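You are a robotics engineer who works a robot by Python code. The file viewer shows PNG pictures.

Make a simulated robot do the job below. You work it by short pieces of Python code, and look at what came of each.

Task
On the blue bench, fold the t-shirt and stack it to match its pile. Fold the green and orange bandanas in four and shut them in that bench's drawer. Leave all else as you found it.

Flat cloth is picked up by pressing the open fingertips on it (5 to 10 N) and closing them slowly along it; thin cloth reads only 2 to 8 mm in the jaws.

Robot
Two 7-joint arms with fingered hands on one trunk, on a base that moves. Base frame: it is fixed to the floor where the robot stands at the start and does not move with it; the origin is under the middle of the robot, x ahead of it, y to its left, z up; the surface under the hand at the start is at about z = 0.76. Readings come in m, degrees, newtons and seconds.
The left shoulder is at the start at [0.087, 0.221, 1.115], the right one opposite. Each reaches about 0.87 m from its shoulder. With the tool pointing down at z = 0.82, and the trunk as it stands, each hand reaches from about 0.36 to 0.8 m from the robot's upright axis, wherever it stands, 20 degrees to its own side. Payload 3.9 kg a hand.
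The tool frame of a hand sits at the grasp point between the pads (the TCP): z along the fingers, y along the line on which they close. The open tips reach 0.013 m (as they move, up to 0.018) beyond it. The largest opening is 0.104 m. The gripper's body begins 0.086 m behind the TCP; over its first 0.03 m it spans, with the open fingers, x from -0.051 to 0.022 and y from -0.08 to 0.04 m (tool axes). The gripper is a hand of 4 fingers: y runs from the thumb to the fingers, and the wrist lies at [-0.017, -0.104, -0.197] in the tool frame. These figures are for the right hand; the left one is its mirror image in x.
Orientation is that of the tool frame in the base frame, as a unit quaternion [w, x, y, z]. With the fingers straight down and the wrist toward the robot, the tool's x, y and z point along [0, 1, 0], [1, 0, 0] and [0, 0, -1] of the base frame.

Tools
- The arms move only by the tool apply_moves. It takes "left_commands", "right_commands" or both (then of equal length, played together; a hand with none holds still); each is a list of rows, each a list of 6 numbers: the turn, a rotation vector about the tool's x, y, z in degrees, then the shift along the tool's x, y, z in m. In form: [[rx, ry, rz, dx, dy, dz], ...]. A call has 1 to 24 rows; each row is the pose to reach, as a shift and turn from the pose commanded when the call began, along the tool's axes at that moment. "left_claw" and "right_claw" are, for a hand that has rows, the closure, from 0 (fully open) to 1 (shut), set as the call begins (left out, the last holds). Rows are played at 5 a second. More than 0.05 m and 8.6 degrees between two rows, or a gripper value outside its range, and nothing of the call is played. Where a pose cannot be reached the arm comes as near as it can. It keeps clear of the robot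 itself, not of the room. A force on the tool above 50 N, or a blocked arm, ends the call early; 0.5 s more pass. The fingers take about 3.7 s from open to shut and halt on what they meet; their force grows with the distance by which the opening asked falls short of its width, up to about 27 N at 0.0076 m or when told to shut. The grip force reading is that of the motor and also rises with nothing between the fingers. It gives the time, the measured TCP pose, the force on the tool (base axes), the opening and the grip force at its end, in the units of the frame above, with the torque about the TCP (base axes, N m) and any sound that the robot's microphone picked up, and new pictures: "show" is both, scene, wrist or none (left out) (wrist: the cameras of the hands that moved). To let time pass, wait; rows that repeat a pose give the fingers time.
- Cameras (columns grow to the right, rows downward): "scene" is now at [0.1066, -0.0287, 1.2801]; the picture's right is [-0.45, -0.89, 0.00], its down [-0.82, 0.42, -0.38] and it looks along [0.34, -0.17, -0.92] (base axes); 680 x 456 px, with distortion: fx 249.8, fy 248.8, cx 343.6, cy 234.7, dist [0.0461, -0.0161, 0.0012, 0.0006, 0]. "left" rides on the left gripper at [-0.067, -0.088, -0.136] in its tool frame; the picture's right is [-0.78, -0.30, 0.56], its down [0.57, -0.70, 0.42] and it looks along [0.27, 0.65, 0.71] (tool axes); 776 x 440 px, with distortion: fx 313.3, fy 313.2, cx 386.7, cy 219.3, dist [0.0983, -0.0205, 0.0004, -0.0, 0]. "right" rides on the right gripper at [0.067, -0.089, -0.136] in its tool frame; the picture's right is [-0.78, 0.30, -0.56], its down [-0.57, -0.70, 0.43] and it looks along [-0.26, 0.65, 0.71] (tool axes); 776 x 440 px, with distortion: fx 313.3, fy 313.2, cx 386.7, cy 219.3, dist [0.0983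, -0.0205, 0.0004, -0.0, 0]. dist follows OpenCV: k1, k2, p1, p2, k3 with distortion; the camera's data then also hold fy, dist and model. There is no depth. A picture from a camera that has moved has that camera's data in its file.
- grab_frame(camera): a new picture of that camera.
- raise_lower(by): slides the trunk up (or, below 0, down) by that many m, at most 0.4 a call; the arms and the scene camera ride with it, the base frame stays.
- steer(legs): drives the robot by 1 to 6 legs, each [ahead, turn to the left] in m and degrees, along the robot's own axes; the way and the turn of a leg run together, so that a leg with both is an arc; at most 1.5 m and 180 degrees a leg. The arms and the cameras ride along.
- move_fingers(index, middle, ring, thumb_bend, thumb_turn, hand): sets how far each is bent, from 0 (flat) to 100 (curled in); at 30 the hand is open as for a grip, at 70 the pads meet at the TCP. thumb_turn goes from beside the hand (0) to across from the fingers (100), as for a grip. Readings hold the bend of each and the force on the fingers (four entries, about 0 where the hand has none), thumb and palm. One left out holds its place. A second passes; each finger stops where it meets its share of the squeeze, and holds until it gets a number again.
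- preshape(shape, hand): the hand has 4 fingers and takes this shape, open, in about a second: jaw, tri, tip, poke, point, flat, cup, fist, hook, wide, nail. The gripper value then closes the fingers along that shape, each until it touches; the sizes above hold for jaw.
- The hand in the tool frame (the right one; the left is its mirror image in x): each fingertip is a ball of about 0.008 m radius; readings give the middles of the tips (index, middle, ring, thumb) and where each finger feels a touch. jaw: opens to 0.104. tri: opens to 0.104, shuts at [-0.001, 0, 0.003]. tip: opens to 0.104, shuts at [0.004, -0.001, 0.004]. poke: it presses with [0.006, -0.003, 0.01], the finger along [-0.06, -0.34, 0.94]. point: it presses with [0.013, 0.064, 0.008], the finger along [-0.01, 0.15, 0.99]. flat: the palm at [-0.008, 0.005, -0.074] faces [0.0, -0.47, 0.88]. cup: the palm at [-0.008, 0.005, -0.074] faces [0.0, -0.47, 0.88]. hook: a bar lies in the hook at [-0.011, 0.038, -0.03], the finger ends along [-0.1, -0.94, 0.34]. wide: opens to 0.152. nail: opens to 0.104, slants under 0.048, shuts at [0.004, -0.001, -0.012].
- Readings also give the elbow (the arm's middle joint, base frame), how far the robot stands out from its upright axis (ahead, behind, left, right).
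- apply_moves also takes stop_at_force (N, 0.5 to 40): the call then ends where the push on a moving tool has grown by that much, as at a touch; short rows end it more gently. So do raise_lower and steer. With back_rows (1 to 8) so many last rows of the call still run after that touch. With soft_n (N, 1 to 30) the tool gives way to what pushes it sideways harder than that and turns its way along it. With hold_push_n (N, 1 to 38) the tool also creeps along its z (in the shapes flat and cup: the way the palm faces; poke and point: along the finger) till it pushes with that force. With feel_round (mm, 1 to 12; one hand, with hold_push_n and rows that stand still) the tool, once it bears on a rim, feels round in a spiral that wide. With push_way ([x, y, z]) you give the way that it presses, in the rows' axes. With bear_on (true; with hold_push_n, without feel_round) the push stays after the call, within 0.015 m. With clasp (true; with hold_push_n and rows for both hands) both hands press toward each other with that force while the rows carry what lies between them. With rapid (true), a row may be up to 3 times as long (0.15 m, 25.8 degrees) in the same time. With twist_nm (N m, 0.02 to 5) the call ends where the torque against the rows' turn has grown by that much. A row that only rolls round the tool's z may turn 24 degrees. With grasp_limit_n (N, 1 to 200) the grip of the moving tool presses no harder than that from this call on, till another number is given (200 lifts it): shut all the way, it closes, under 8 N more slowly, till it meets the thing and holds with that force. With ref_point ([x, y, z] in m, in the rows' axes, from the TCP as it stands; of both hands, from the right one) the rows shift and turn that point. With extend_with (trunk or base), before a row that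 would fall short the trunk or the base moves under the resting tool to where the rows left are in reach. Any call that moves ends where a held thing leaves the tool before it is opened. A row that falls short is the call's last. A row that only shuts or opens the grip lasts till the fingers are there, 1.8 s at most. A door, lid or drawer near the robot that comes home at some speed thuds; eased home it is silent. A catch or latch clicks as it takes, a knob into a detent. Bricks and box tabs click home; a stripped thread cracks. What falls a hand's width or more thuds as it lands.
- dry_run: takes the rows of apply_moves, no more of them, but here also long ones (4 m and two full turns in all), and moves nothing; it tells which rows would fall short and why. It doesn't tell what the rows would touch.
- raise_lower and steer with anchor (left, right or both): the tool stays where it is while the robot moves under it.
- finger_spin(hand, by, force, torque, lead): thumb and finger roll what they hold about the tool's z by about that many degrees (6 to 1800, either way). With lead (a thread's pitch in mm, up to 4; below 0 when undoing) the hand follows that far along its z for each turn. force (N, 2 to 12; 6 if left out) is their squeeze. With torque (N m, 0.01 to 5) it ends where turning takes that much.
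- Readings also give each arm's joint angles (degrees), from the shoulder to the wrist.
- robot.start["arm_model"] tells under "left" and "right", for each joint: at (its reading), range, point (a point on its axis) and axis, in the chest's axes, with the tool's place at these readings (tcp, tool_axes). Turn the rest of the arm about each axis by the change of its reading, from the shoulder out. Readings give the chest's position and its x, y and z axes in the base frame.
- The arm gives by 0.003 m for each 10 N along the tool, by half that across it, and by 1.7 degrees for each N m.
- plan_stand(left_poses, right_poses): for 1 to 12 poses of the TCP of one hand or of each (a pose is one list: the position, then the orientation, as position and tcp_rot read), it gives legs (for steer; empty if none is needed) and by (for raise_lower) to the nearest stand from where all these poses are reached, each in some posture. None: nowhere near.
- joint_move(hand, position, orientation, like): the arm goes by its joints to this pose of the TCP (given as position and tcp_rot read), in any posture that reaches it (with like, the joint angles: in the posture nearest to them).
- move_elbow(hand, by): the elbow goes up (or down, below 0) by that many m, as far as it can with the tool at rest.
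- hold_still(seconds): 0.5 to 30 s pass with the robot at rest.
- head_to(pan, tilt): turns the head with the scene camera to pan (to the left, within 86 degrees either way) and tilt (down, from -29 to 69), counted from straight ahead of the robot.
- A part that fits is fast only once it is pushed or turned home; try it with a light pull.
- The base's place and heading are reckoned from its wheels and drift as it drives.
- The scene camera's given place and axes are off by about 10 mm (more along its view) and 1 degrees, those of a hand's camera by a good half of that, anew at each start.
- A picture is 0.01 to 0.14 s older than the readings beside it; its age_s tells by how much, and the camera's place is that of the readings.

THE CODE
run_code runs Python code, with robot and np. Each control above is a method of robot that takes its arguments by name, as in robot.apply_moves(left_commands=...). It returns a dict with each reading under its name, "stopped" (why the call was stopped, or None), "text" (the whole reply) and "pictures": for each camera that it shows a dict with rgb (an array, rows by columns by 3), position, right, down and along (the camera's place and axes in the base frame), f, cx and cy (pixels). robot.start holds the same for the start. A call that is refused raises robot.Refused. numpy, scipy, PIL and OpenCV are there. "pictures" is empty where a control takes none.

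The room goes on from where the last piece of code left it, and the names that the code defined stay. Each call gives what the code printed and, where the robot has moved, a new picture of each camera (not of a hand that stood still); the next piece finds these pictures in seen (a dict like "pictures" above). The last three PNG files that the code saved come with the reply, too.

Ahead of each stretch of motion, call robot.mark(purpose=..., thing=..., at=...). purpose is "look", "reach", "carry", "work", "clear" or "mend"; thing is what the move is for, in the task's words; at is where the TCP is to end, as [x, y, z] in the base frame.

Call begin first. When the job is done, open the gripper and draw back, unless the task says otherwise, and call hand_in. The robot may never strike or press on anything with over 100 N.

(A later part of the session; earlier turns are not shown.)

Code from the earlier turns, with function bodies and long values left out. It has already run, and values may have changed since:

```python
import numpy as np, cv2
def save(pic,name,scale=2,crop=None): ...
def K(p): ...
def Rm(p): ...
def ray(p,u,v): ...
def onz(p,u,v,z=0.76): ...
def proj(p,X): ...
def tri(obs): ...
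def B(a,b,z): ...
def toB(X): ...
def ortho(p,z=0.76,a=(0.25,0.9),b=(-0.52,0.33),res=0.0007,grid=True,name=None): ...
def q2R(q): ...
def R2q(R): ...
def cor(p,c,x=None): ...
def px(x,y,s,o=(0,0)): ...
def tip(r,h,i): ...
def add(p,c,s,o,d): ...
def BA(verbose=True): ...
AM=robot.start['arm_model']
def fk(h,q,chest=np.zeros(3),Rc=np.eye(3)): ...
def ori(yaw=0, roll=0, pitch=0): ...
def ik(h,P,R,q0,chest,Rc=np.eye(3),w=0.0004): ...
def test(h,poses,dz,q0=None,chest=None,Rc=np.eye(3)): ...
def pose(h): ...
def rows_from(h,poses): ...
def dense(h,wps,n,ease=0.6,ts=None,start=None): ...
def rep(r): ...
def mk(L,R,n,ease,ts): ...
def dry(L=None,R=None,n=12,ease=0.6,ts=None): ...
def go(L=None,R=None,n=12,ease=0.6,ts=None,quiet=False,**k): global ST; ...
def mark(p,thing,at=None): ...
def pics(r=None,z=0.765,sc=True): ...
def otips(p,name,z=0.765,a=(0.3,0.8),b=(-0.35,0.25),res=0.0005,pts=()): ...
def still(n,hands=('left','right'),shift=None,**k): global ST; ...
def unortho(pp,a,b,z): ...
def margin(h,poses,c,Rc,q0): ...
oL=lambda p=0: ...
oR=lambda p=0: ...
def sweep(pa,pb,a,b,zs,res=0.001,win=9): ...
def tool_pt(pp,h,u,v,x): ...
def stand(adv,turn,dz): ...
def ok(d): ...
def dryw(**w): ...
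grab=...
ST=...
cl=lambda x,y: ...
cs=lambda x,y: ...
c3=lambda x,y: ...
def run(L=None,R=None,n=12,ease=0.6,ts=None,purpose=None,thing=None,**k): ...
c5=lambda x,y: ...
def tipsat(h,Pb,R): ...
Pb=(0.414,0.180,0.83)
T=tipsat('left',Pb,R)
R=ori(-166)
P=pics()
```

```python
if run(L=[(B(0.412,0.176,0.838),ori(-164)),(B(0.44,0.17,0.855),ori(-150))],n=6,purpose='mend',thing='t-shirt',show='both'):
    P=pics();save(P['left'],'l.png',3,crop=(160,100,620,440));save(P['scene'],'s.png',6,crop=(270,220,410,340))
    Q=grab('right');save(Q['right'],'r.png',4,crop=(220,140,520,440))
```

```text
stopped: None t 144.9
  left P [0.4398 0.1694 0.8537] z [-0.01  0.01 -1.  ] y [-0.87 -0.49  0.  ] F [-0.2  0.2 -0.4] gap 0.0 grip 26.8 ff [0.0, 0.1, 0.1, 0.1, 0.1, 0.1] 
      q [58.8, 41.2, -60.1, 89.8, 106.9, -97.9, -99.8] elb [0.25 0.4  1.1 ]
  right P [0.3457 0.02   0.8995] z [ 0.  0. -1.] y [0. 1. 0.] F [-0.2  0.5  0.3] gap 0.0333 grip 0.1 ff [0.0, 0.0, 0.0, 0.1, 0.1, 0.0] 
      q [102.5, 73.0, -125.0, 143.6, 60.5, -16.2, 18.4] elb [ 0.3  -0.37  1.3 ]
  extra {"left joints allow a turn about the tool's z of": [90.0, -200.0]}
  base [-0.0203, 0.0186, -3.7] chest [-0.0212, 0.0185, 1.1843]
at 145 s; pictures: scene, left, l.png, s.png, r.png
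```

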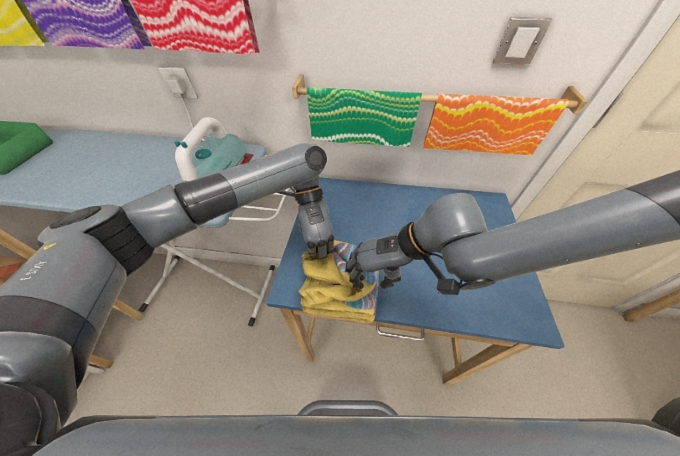

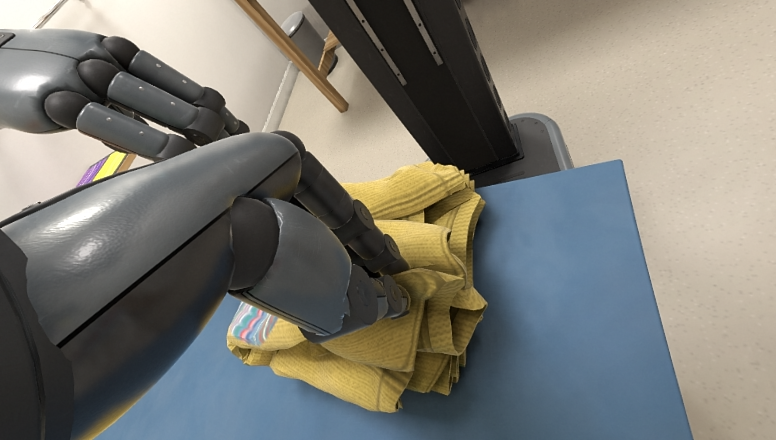

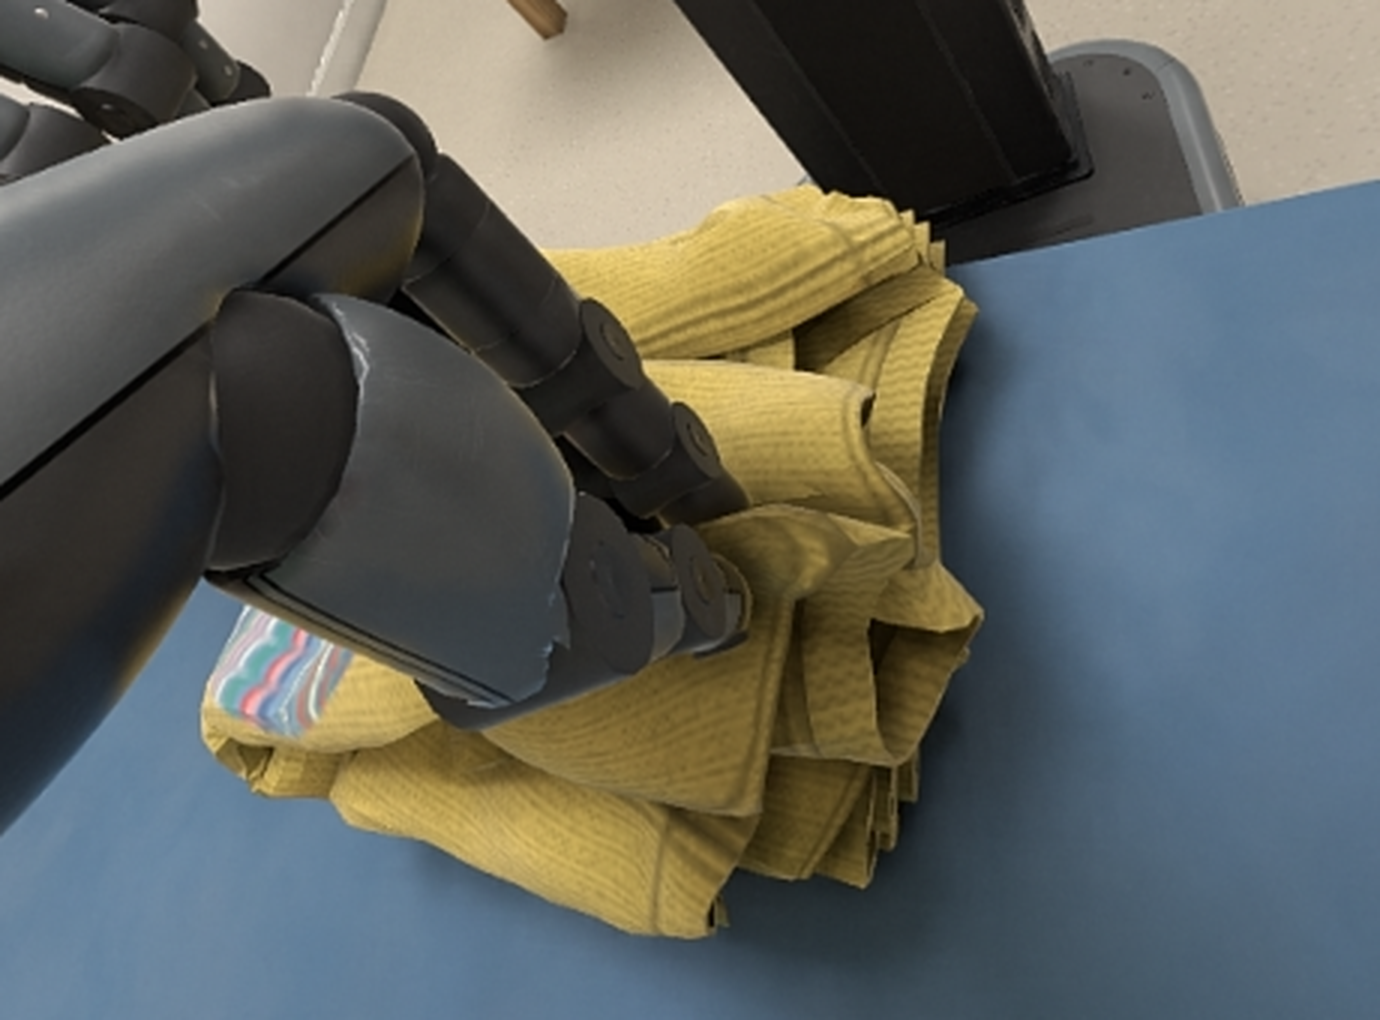

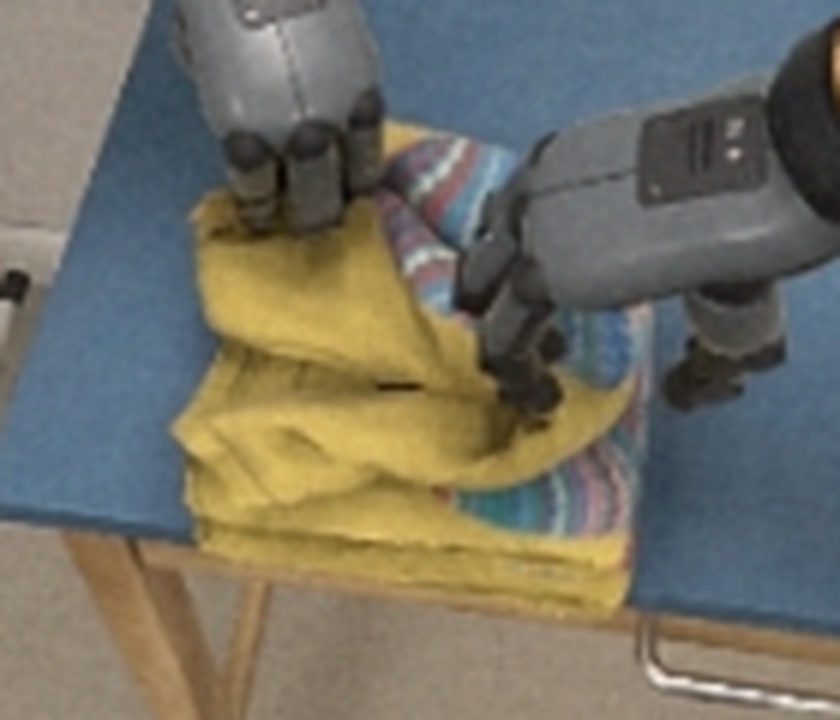

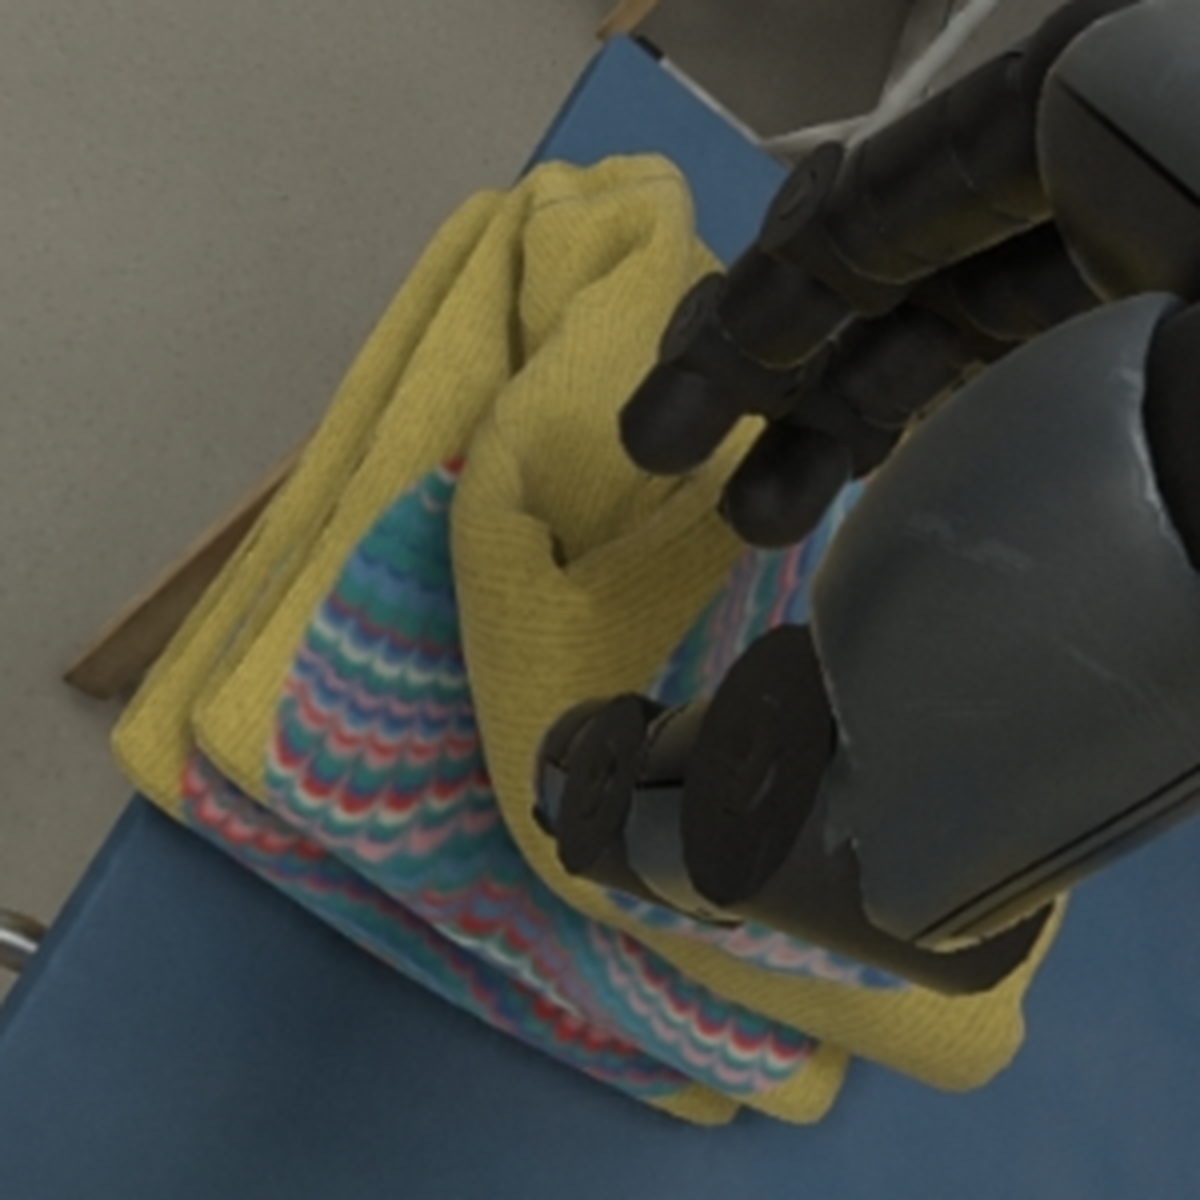

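```python
X,e=tri([(P['left'],*px(868,385,3,(160,100))),(P['scene'],*px(210,330,6,(270,220)))]);print('near corner',toB(X).round(3),e)
R=ori(-170,0,-8)
if run(L=[(B(0.40,0.163,0.856),ori(-162,0,-4)),(B(0.382,0.161,0.845),ori(-168,0,-8)),(B(0.380,0.162,0.828),R)],n=8,purpose='mend',thing='t-shirt',show='both'):
    P=pics();save(P['left'],'l.png',3,crop=(160,100,620,440));save(P['scene'],'s.png',6,crop=(270,220,410,340))
    Q=grab('right');save(Q['right'],'r.png',4,crop=(220,140,520,440))
```

```text
near corner [0.393 0.189 0.813] [0.0021644916665687877, 0.002164491666568756]
stopped: None t 147.0
  left P [0.3807 0.1621 0.8273] z [ 0.14 -0.   -0.99] y [-0.97 -0.18 -0.14] F [0.2 0.2 1.2] gap 0.0 grip 26.6 ff [0.0, 0.1, 0.0, 0.0, 0.1, 0.0] 
      q [54.0, 46.3, -65.0, 109.8, 95.9, -95.4, -106.6] elb [0.23 0.43 1.09]
  right P [0.3456 0.0201 0.8996] z [ 0.  0. -1.] y [0. 1. 0.] F [-0.2  0.5  0.3] gap 0.0333 grip 0.1 ff [0.1, 0.0, 0.0, 0.1, 0.0, 0.0] 
      q [102.4, 73.0, -124.9, 143.6, 60.5, -16.2, 18.4] elb [ 0.3  -0.37  1.3 ]
  extra {"left joints allow a turn about the tool's z of": [50.0, -230.0]}
  base [-0.0203, 0.0186, -3.7] chest [-0.0214, 0.0186, 1.1843]
at 147 s; pictures: scene, left, l.png, s.png, r.png
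```

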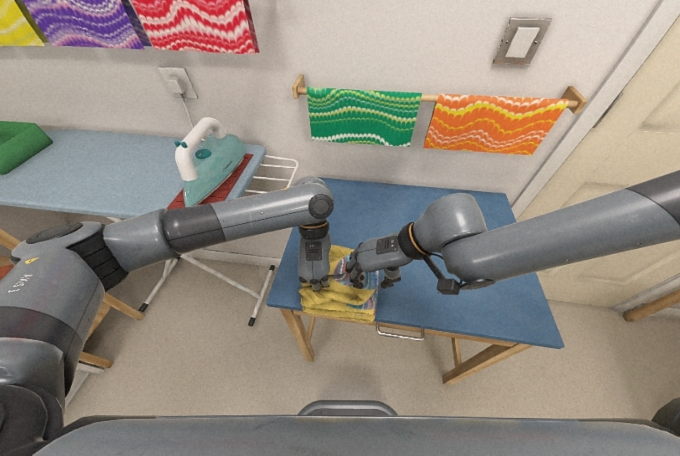

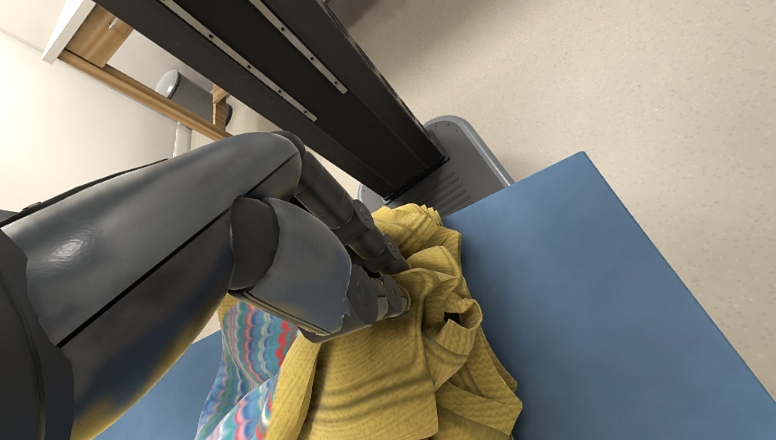

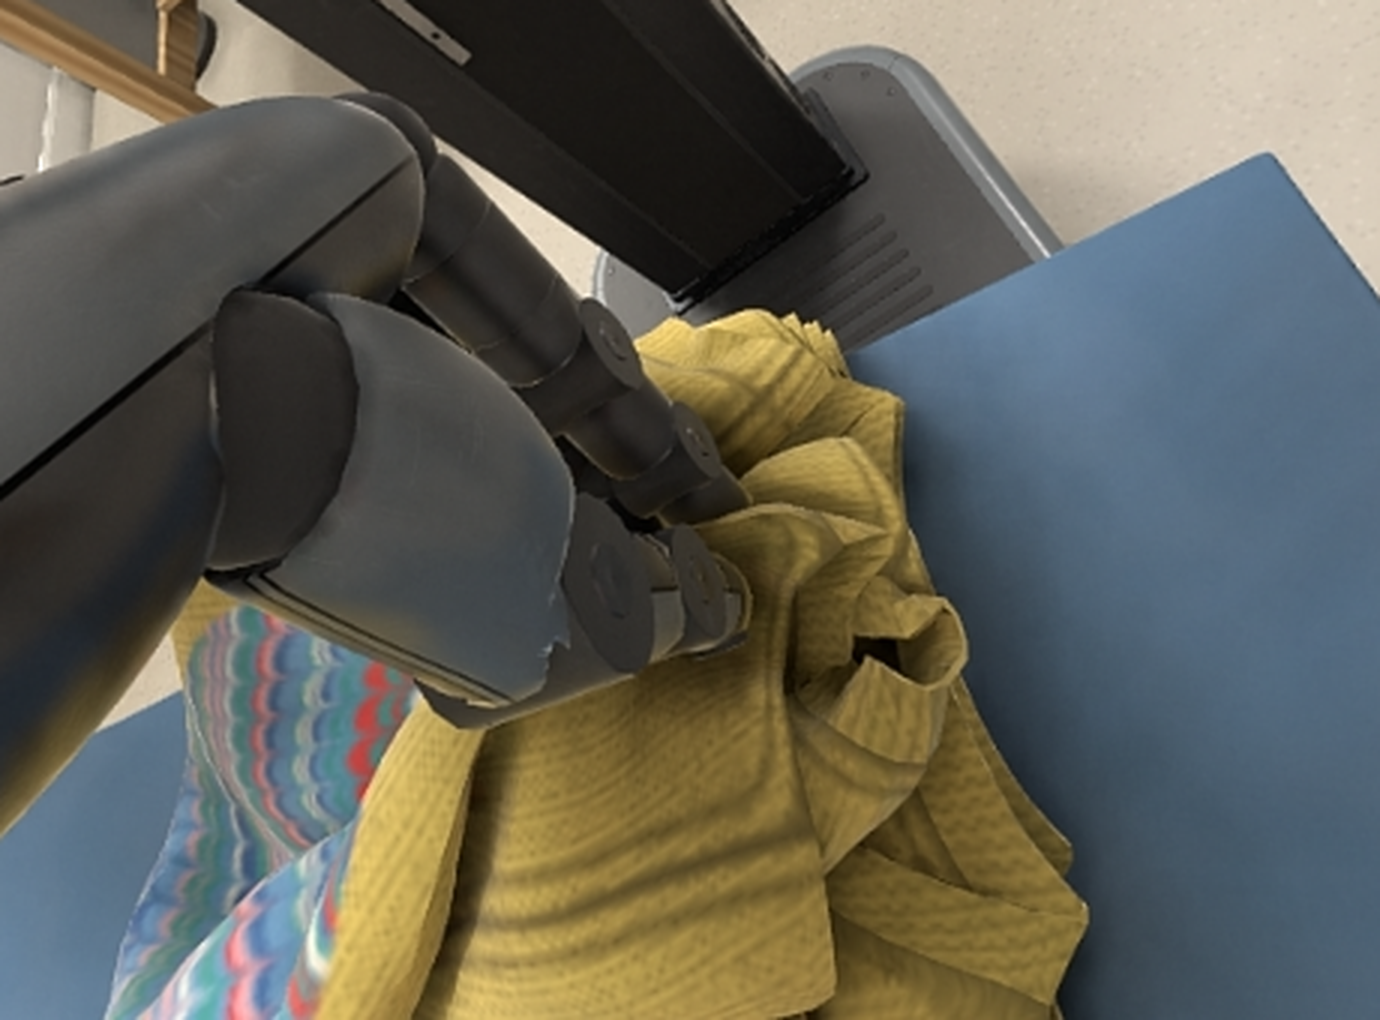

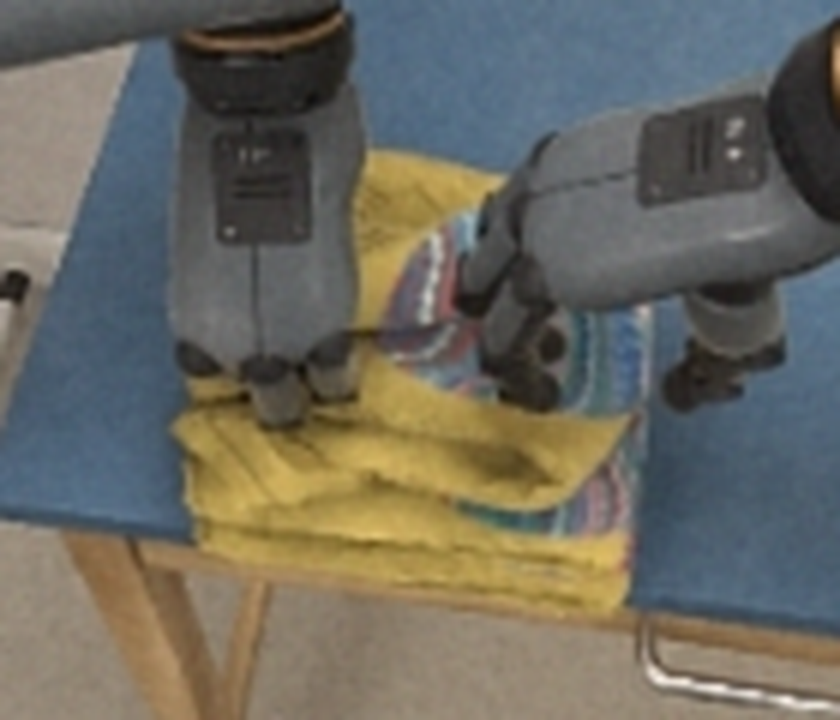

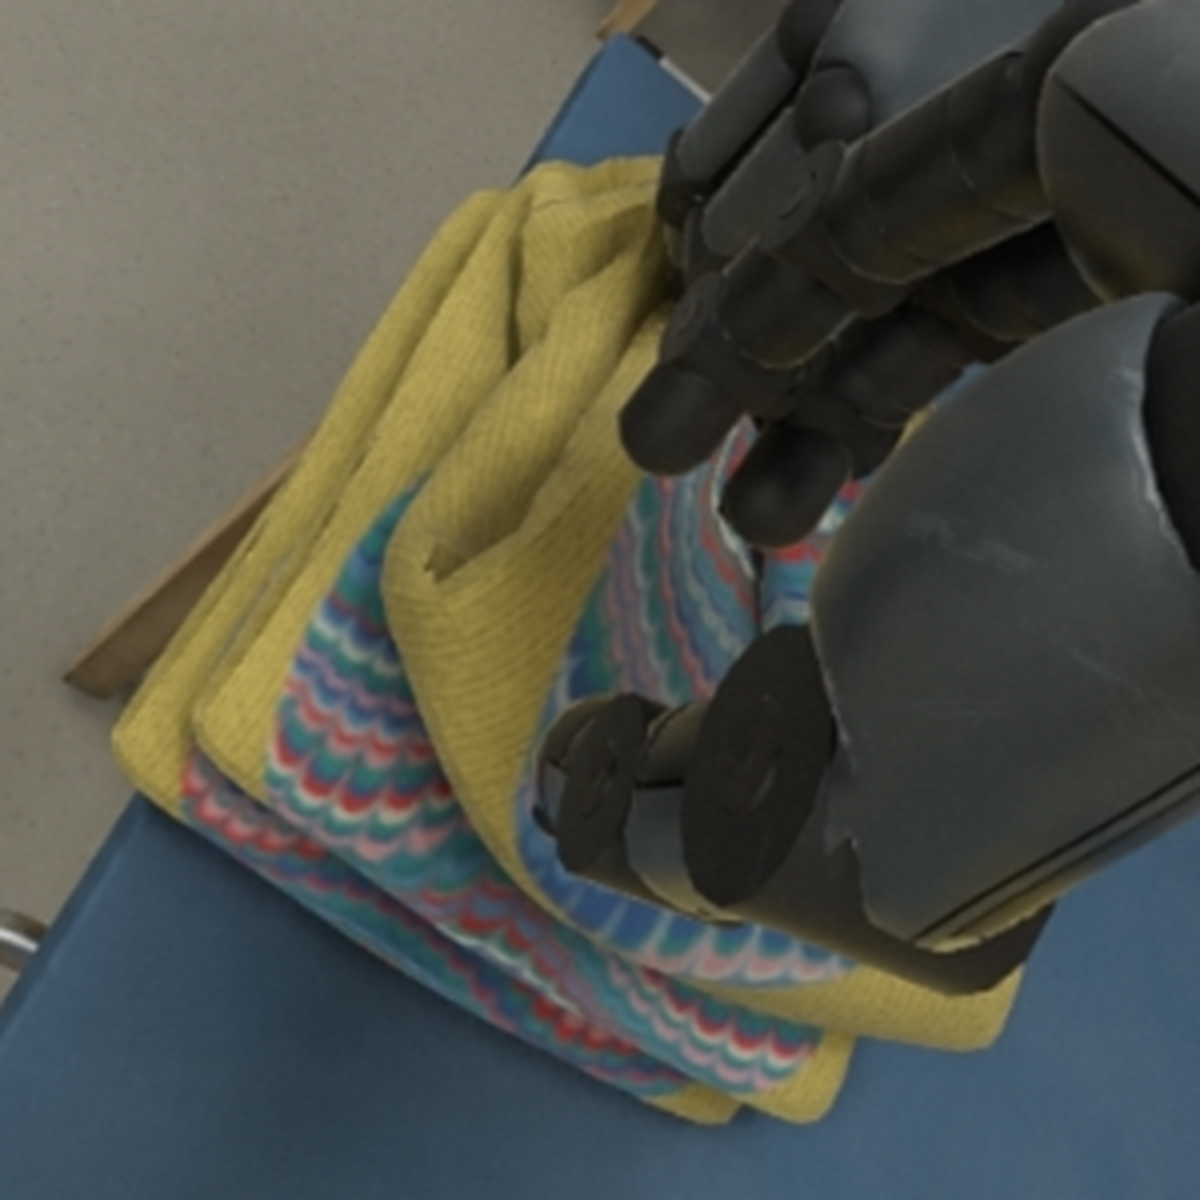

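```python
W=[(B(0.386,0.158,0.865),ori(-166,0,-4)),(B(0.41,0.150,0.893),ori(-160,0,0)),(B(0.45,0.154,0.868),ori(-158,0,4)),(B(0.482,0.160,0.842),ori(-156,0,6))]
if run(L=W,n=13,purpose='mend',thing='t-shirt',show='both'):
    P=pics();save(P['left'],'l.png',3,crop=(160,100,620,440));save(P['scene'],'s.png',6,crop=(270,210,410,330))
    Q=grab('right');save(Q['right'],'r.png',4,crop=(220,140,520,440))
```

```text
stopped: None t 150.3
  left P [0.4822 0.1594 0.8424] z [-0.1  -0.   -0.99] y [-0.91 -0.41  0.09] F [-0.4 -0.2 -0.2] gap 0.0 grip 27.1 ff [0.0, 0.0, 0.1, 0.0, 0.1, 0.0] 
      q [65.1, 26.8, -61.7, 63.9, 106.7, -107.0, -112.6] elb [0.29 0.33 1.1 ]
  right P [0.3458 0.02   0.8995] z [ 0.  0. -1.] y [0. 1. 0.] F [0.  0.4 0.6] gap 0.0333 grip 0.1 ff [0.0, 0.0, 0.0, 0.0, 0.1, 0.0] 
      q [102.5, 73.0, -125.0, 143.6, 60.5, -16.2, 18.4] elb [ 0.3  -0.37  1.3 ]
  extra {"left joints allow a turn about the tool's z of": [70.0, -190.0]}
  base [-0.0203, 0.0186, -3.7] chest [-0.0211, 0.0185, 1.184]
at 151 s; pictures: scene, left, l.png, s.png, r.png
```

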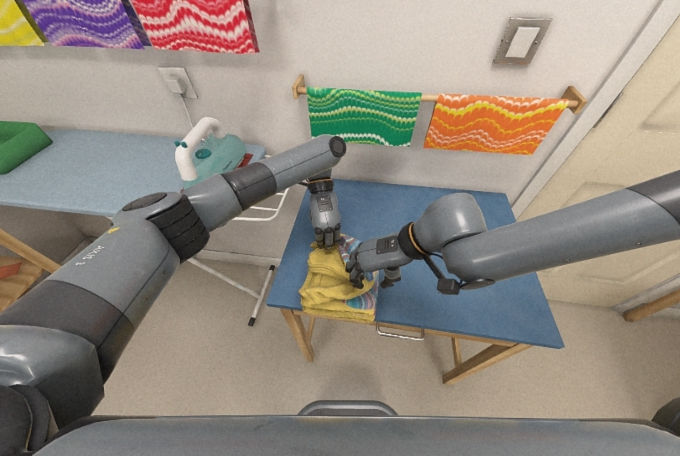

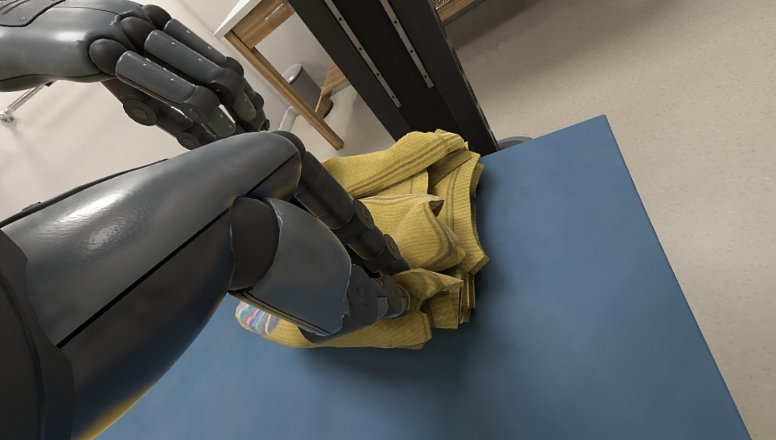

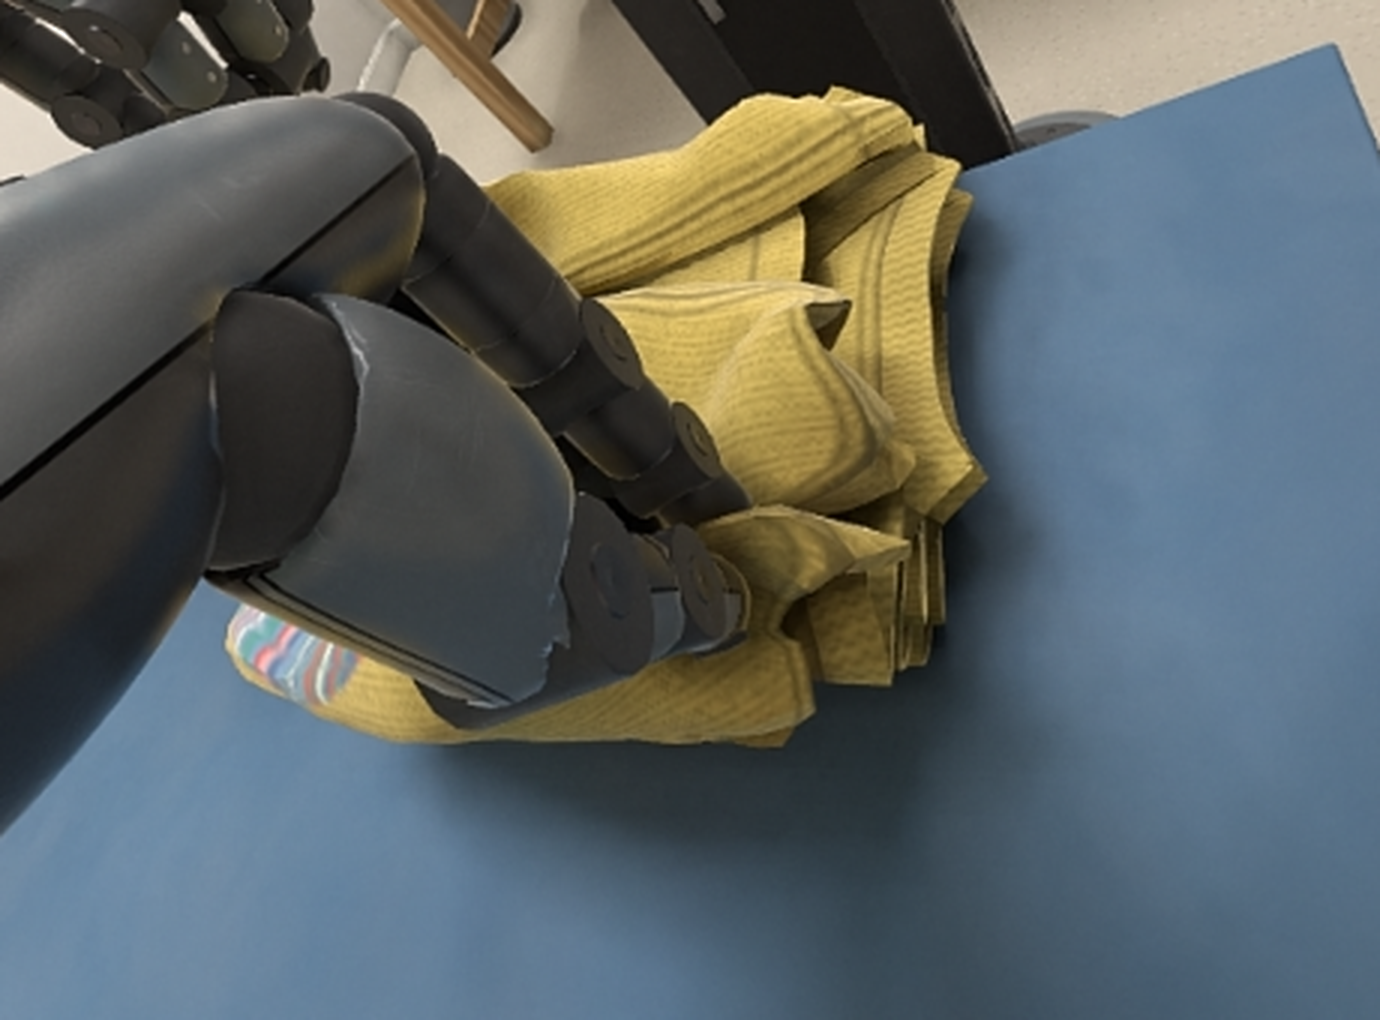

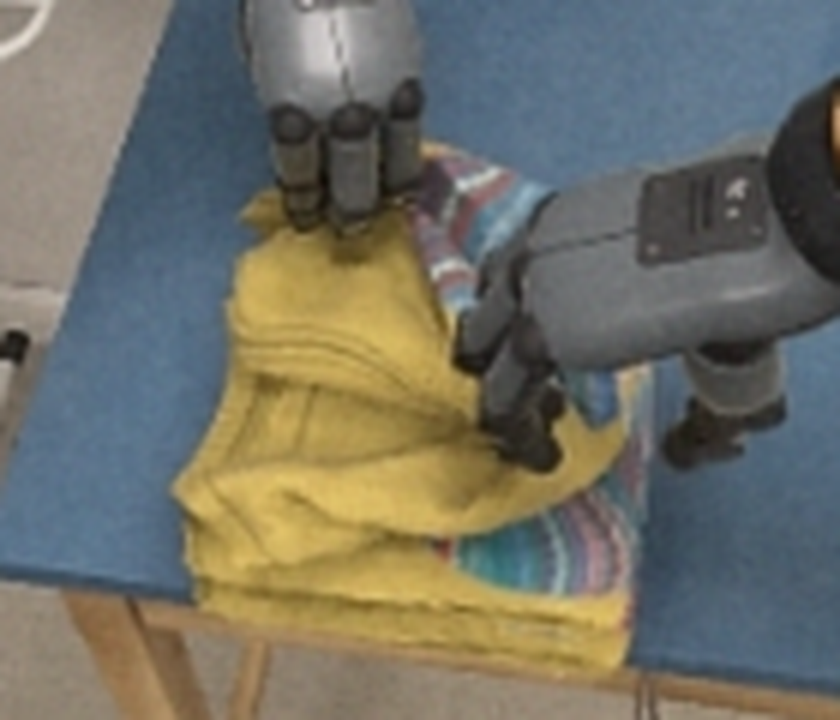

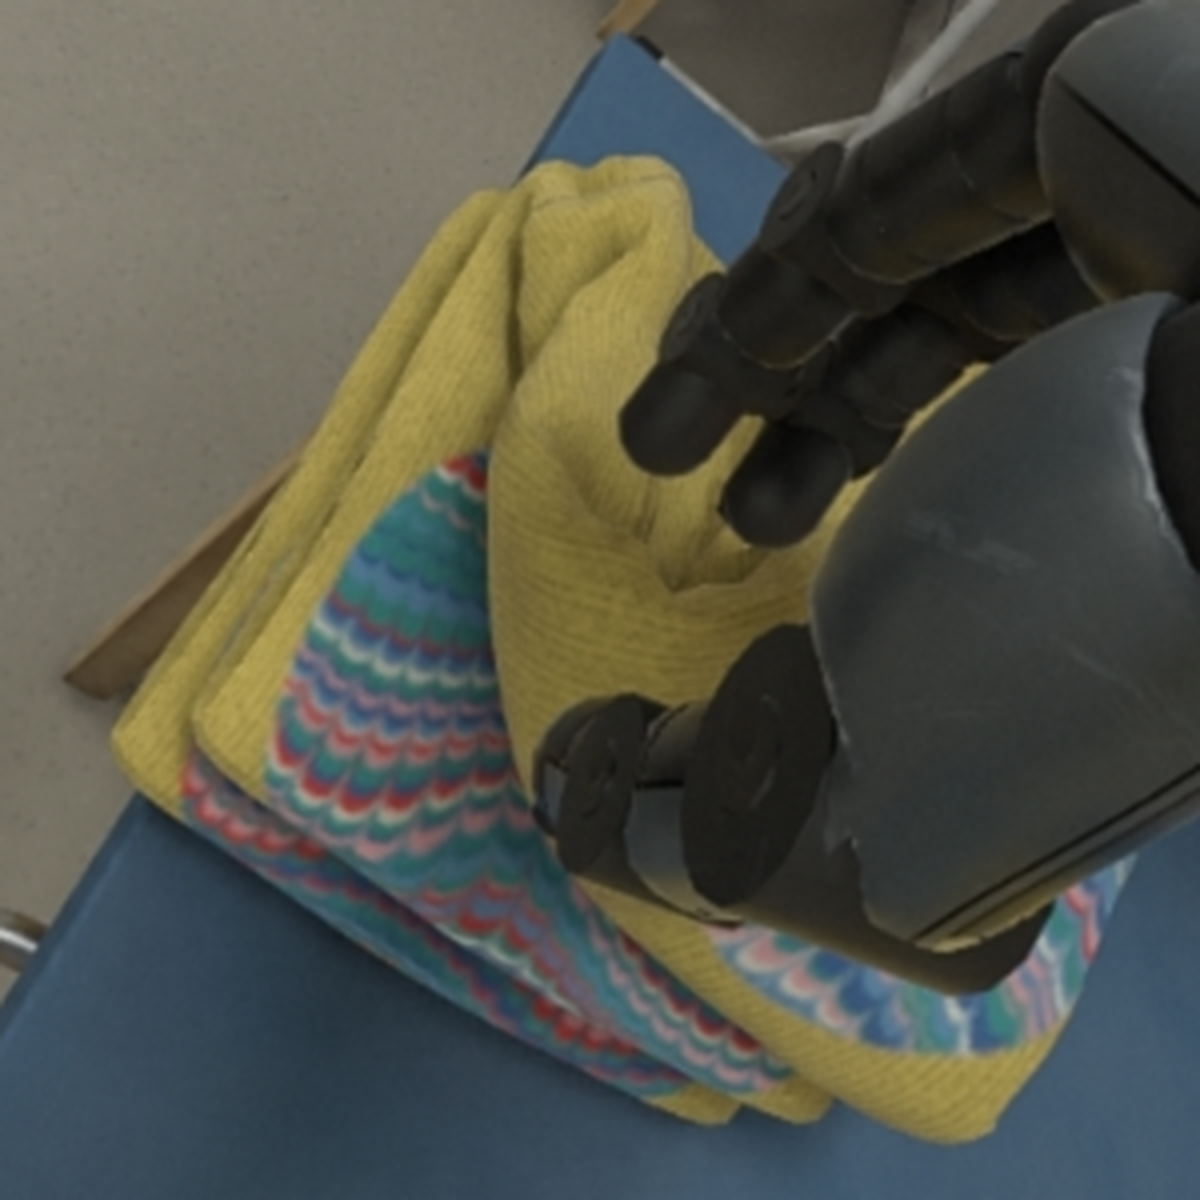

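```python
for nm,l,s in [('corner',(805,305),(232,312)),('flap',(850,300),(228,362))]:
    X,e=tri([(P['left'],*px(*l,3,(160,100))),(P['scene'],*px(*s,6,(270,210)))]);print(nm,toB(X).round(3),np.round(e,4))
Rc=stand(0,0,0)[1];c=np.array(ST['chest position'])
for Pq,Rq in [((0.43,0.17,0.82),ori(20,0,-10)),((0.43,0.17,0.82),ori(35,0,0)),((0.335,0.17,0.83),ori(20,0,-10)),((0.335,0.17,0.83),ori(35,0,0)),((0.335,0.17,0.83),ori(35,15,0))]:
    q,e,ea,pts=ik('right',B(*Pq),Rq,ST['right_joint angles'],c,Rc);print(q.round(),round(e,4),round(ea,1),toB(pts[3]).round(2),toB(pts[5]).round(2))
dry(R=[(B(0.39,0.12,0.89),ori(50,0,-5)),(B(0.43,0.17,0.83),ori(25,0,-8)),(B(0.335,0.17,0.835),ori(25,0,-8))],n=20)
```

```text
corner [0.425 0.182 0.83 ] [0.0009 0.0009]
flap [0.411 0.183 0.811] [0.0004 0.0004]
[ 49.  26. -86. 109.   2. -83.  88.] 0.0 0.0 [ 0.32 -0.23  1.01] [0.3  0.12 1.  ]
[ 53.  32. -83. 111.  20. -68.  74.] 0.0 0.0 [ 0.34 -0.25  1.04] [0.35 0.1  1.02]
[ 29.  17. -82. 115. -16. -94.  77.] 0.0 0.0 [ 0.24 -0.22  0.94] [0.21 0.12 1.01]
[ 46.  28. -85. 122.  10. -82.  78.] 0.0 0.0 [ 0.31 -0.25  1.01] [0.26 0.1  1.03]
[ 27.  33. -77. 124.  -5. -65.  73.] 0.0 0.0 [ 0.24 -0.3   0.96] [0.26 0.05 1.  ]
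every row is in reach
right fingertips at the last pose, as now bent (base frame): [[0.384, 0.112, 0.833], [0.389, 0.092, 0.834], [0.393, 0.072, 0.839], [0.338, 0.092, 0.828]]
at 155 s; pictures: scene
```

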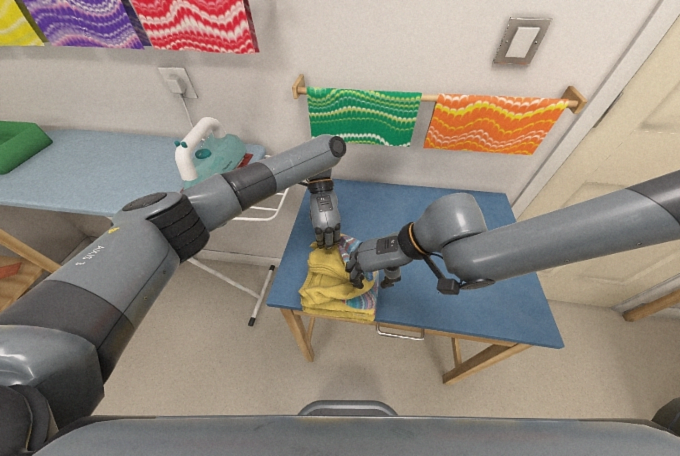

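```python
ok1=run(L=[(B(0.490,0.162,0.829),ori(-156,0,6))],n=3,purpose='mend',thing='t-shirt')
if ok1:
    still(4,hands=('left',),shift={'left':B(0.009,0.004,0.002)},_m=4,left_claw=0.74)
    if run(L=[(B(0.505,0.172,0.862),ori(-154,0,6)),(B(0.525,0.225,0.885),ori(-140,0,0))],R=[(B(0.36,0.07,0.90),ori(65,0,-4)),(B(0.41,0.15,0.875),ori(25,0,-10))],n=12,purpose='mend',thing='t-shirt',right_claw=0.72,show='both'):
        P=pics();save(P['left'],'l.png',3,crop=(160,100,620,440));save(P['scene'],'s.png',6,crop=(270,210,410,330))
        save(P['right'],'r.png',3,crop=(160,100,620,440))
```

```text
stopped: None t 160.4
  left P [0.4895 0.1622 0.8291] z [-0.11  0.   -0.99] y [-0.91 -0.41  0.1 ] F [-0.2 -0.5  0.2] gap 0.0 grip 26.9 ff [0.0, 0.0, 0.0, 0.1, 0.1, 0.0] 
      q [65.8, 23.5, -62.4, 57.3, 105.1, -107.5, -116.0] elb [0.3  0.32 1.1 ]
  right P [0.3456 0.02   0.8996] z [ 0.  0. -1.] y [0. 1. 0.] F [-0.   0.5  0.3] gap 0.0333 grip 0.1 ff [0.0, 0.0, 0.1, 0.1, 0.1, 0.0] 
      q [102.5, 73.0, -125.0, 143.6, 60.6, -16.2, 18.3] elb [ 0.3  -0.37  1.3 ]
  extra {"left joints allow a turn about the tool's z of": [70.0, -190.0]}
  base [-0.0203, 0.0186, -3.7] chest [-0.0214, 0.0185, 1.184]
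stopped: None t 161.5
  left P [0.4988 0.1662 0.8309] z [-0.11  0.   -0.99] y [-0.91 -0.41  0.1 ] F [-0.2 -0.1 -0.3] gap 0.0274 grip 0.1 ff [0.0, 0.0, 0.1, 0.0, 0.1, 0.0] 
      q [67.1, 21.7, -62.2, 52.8, 104.5, -108.5, -118.3] elb [0.3  0.31 1.1 ]
  right P [0.3457 0.02   0.8995] z [ 0.  0. -1.] y [0. 1. 0.] F [0.1 0.5 0.3] gap 0.0333 grip 0.0 ff [0.1, 0.1, 0.0, 0.1, 0.0, 0.0] 
      q [102.5, 73.0, -125.0, 143.6, 60.6, -16.2, 18.3] elb [ 0.3  -0.37  1.3 ]
  extra {"left joints allow a turn about the tool's z of": [60.0, -190.0]}
  base [-0.0203, 0.0186, -3.7] chest [-0.0212, 0.0184, 1.184]
stopped: None t 164.6
  left P [0.5246 0.2251 0.885 ] z [ 0. -0. -1.] y [-0.77 -0.64 -0.  ] F [ 0.  -0.1  0. ] gap 0.0277 grip 0.0 ff [0.0, 0.0, 0.0, 0.0, 0.0, 0.0] 
      q [66.0, 37.2, -57.2, 65.9, 108.2, -102.2, -106.3] elb [0.28 0.38 1.12]
  right P [0.4095 0.1504 0.8749] z [ 0.17 -0.   -0.98] y [0.89 0.42 0.16] F [-0.   0.2  0.2] gap 0.0305 grip 0.1 ff [0.0, 0.1, 0.1, 0.0, 0.1, 0.1] 
      q [72.1, 35.5, -97.9, 123.8, 16.6, -81.5, 100.7] elb [ 0.37 -0.24  1.13]
  extra {"left joints allow a turn about the tool's z of": [80.0, -250.0], "right joints allow a turn about the tool's z of": [80.0, -150.0]}
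  base [-0.0203, 0.0186, -3.7] chest [-0.0212, 0.0183, 1.1839]
at 165 s; pictures: scene, right, left, l.png, s.png, r.png
```

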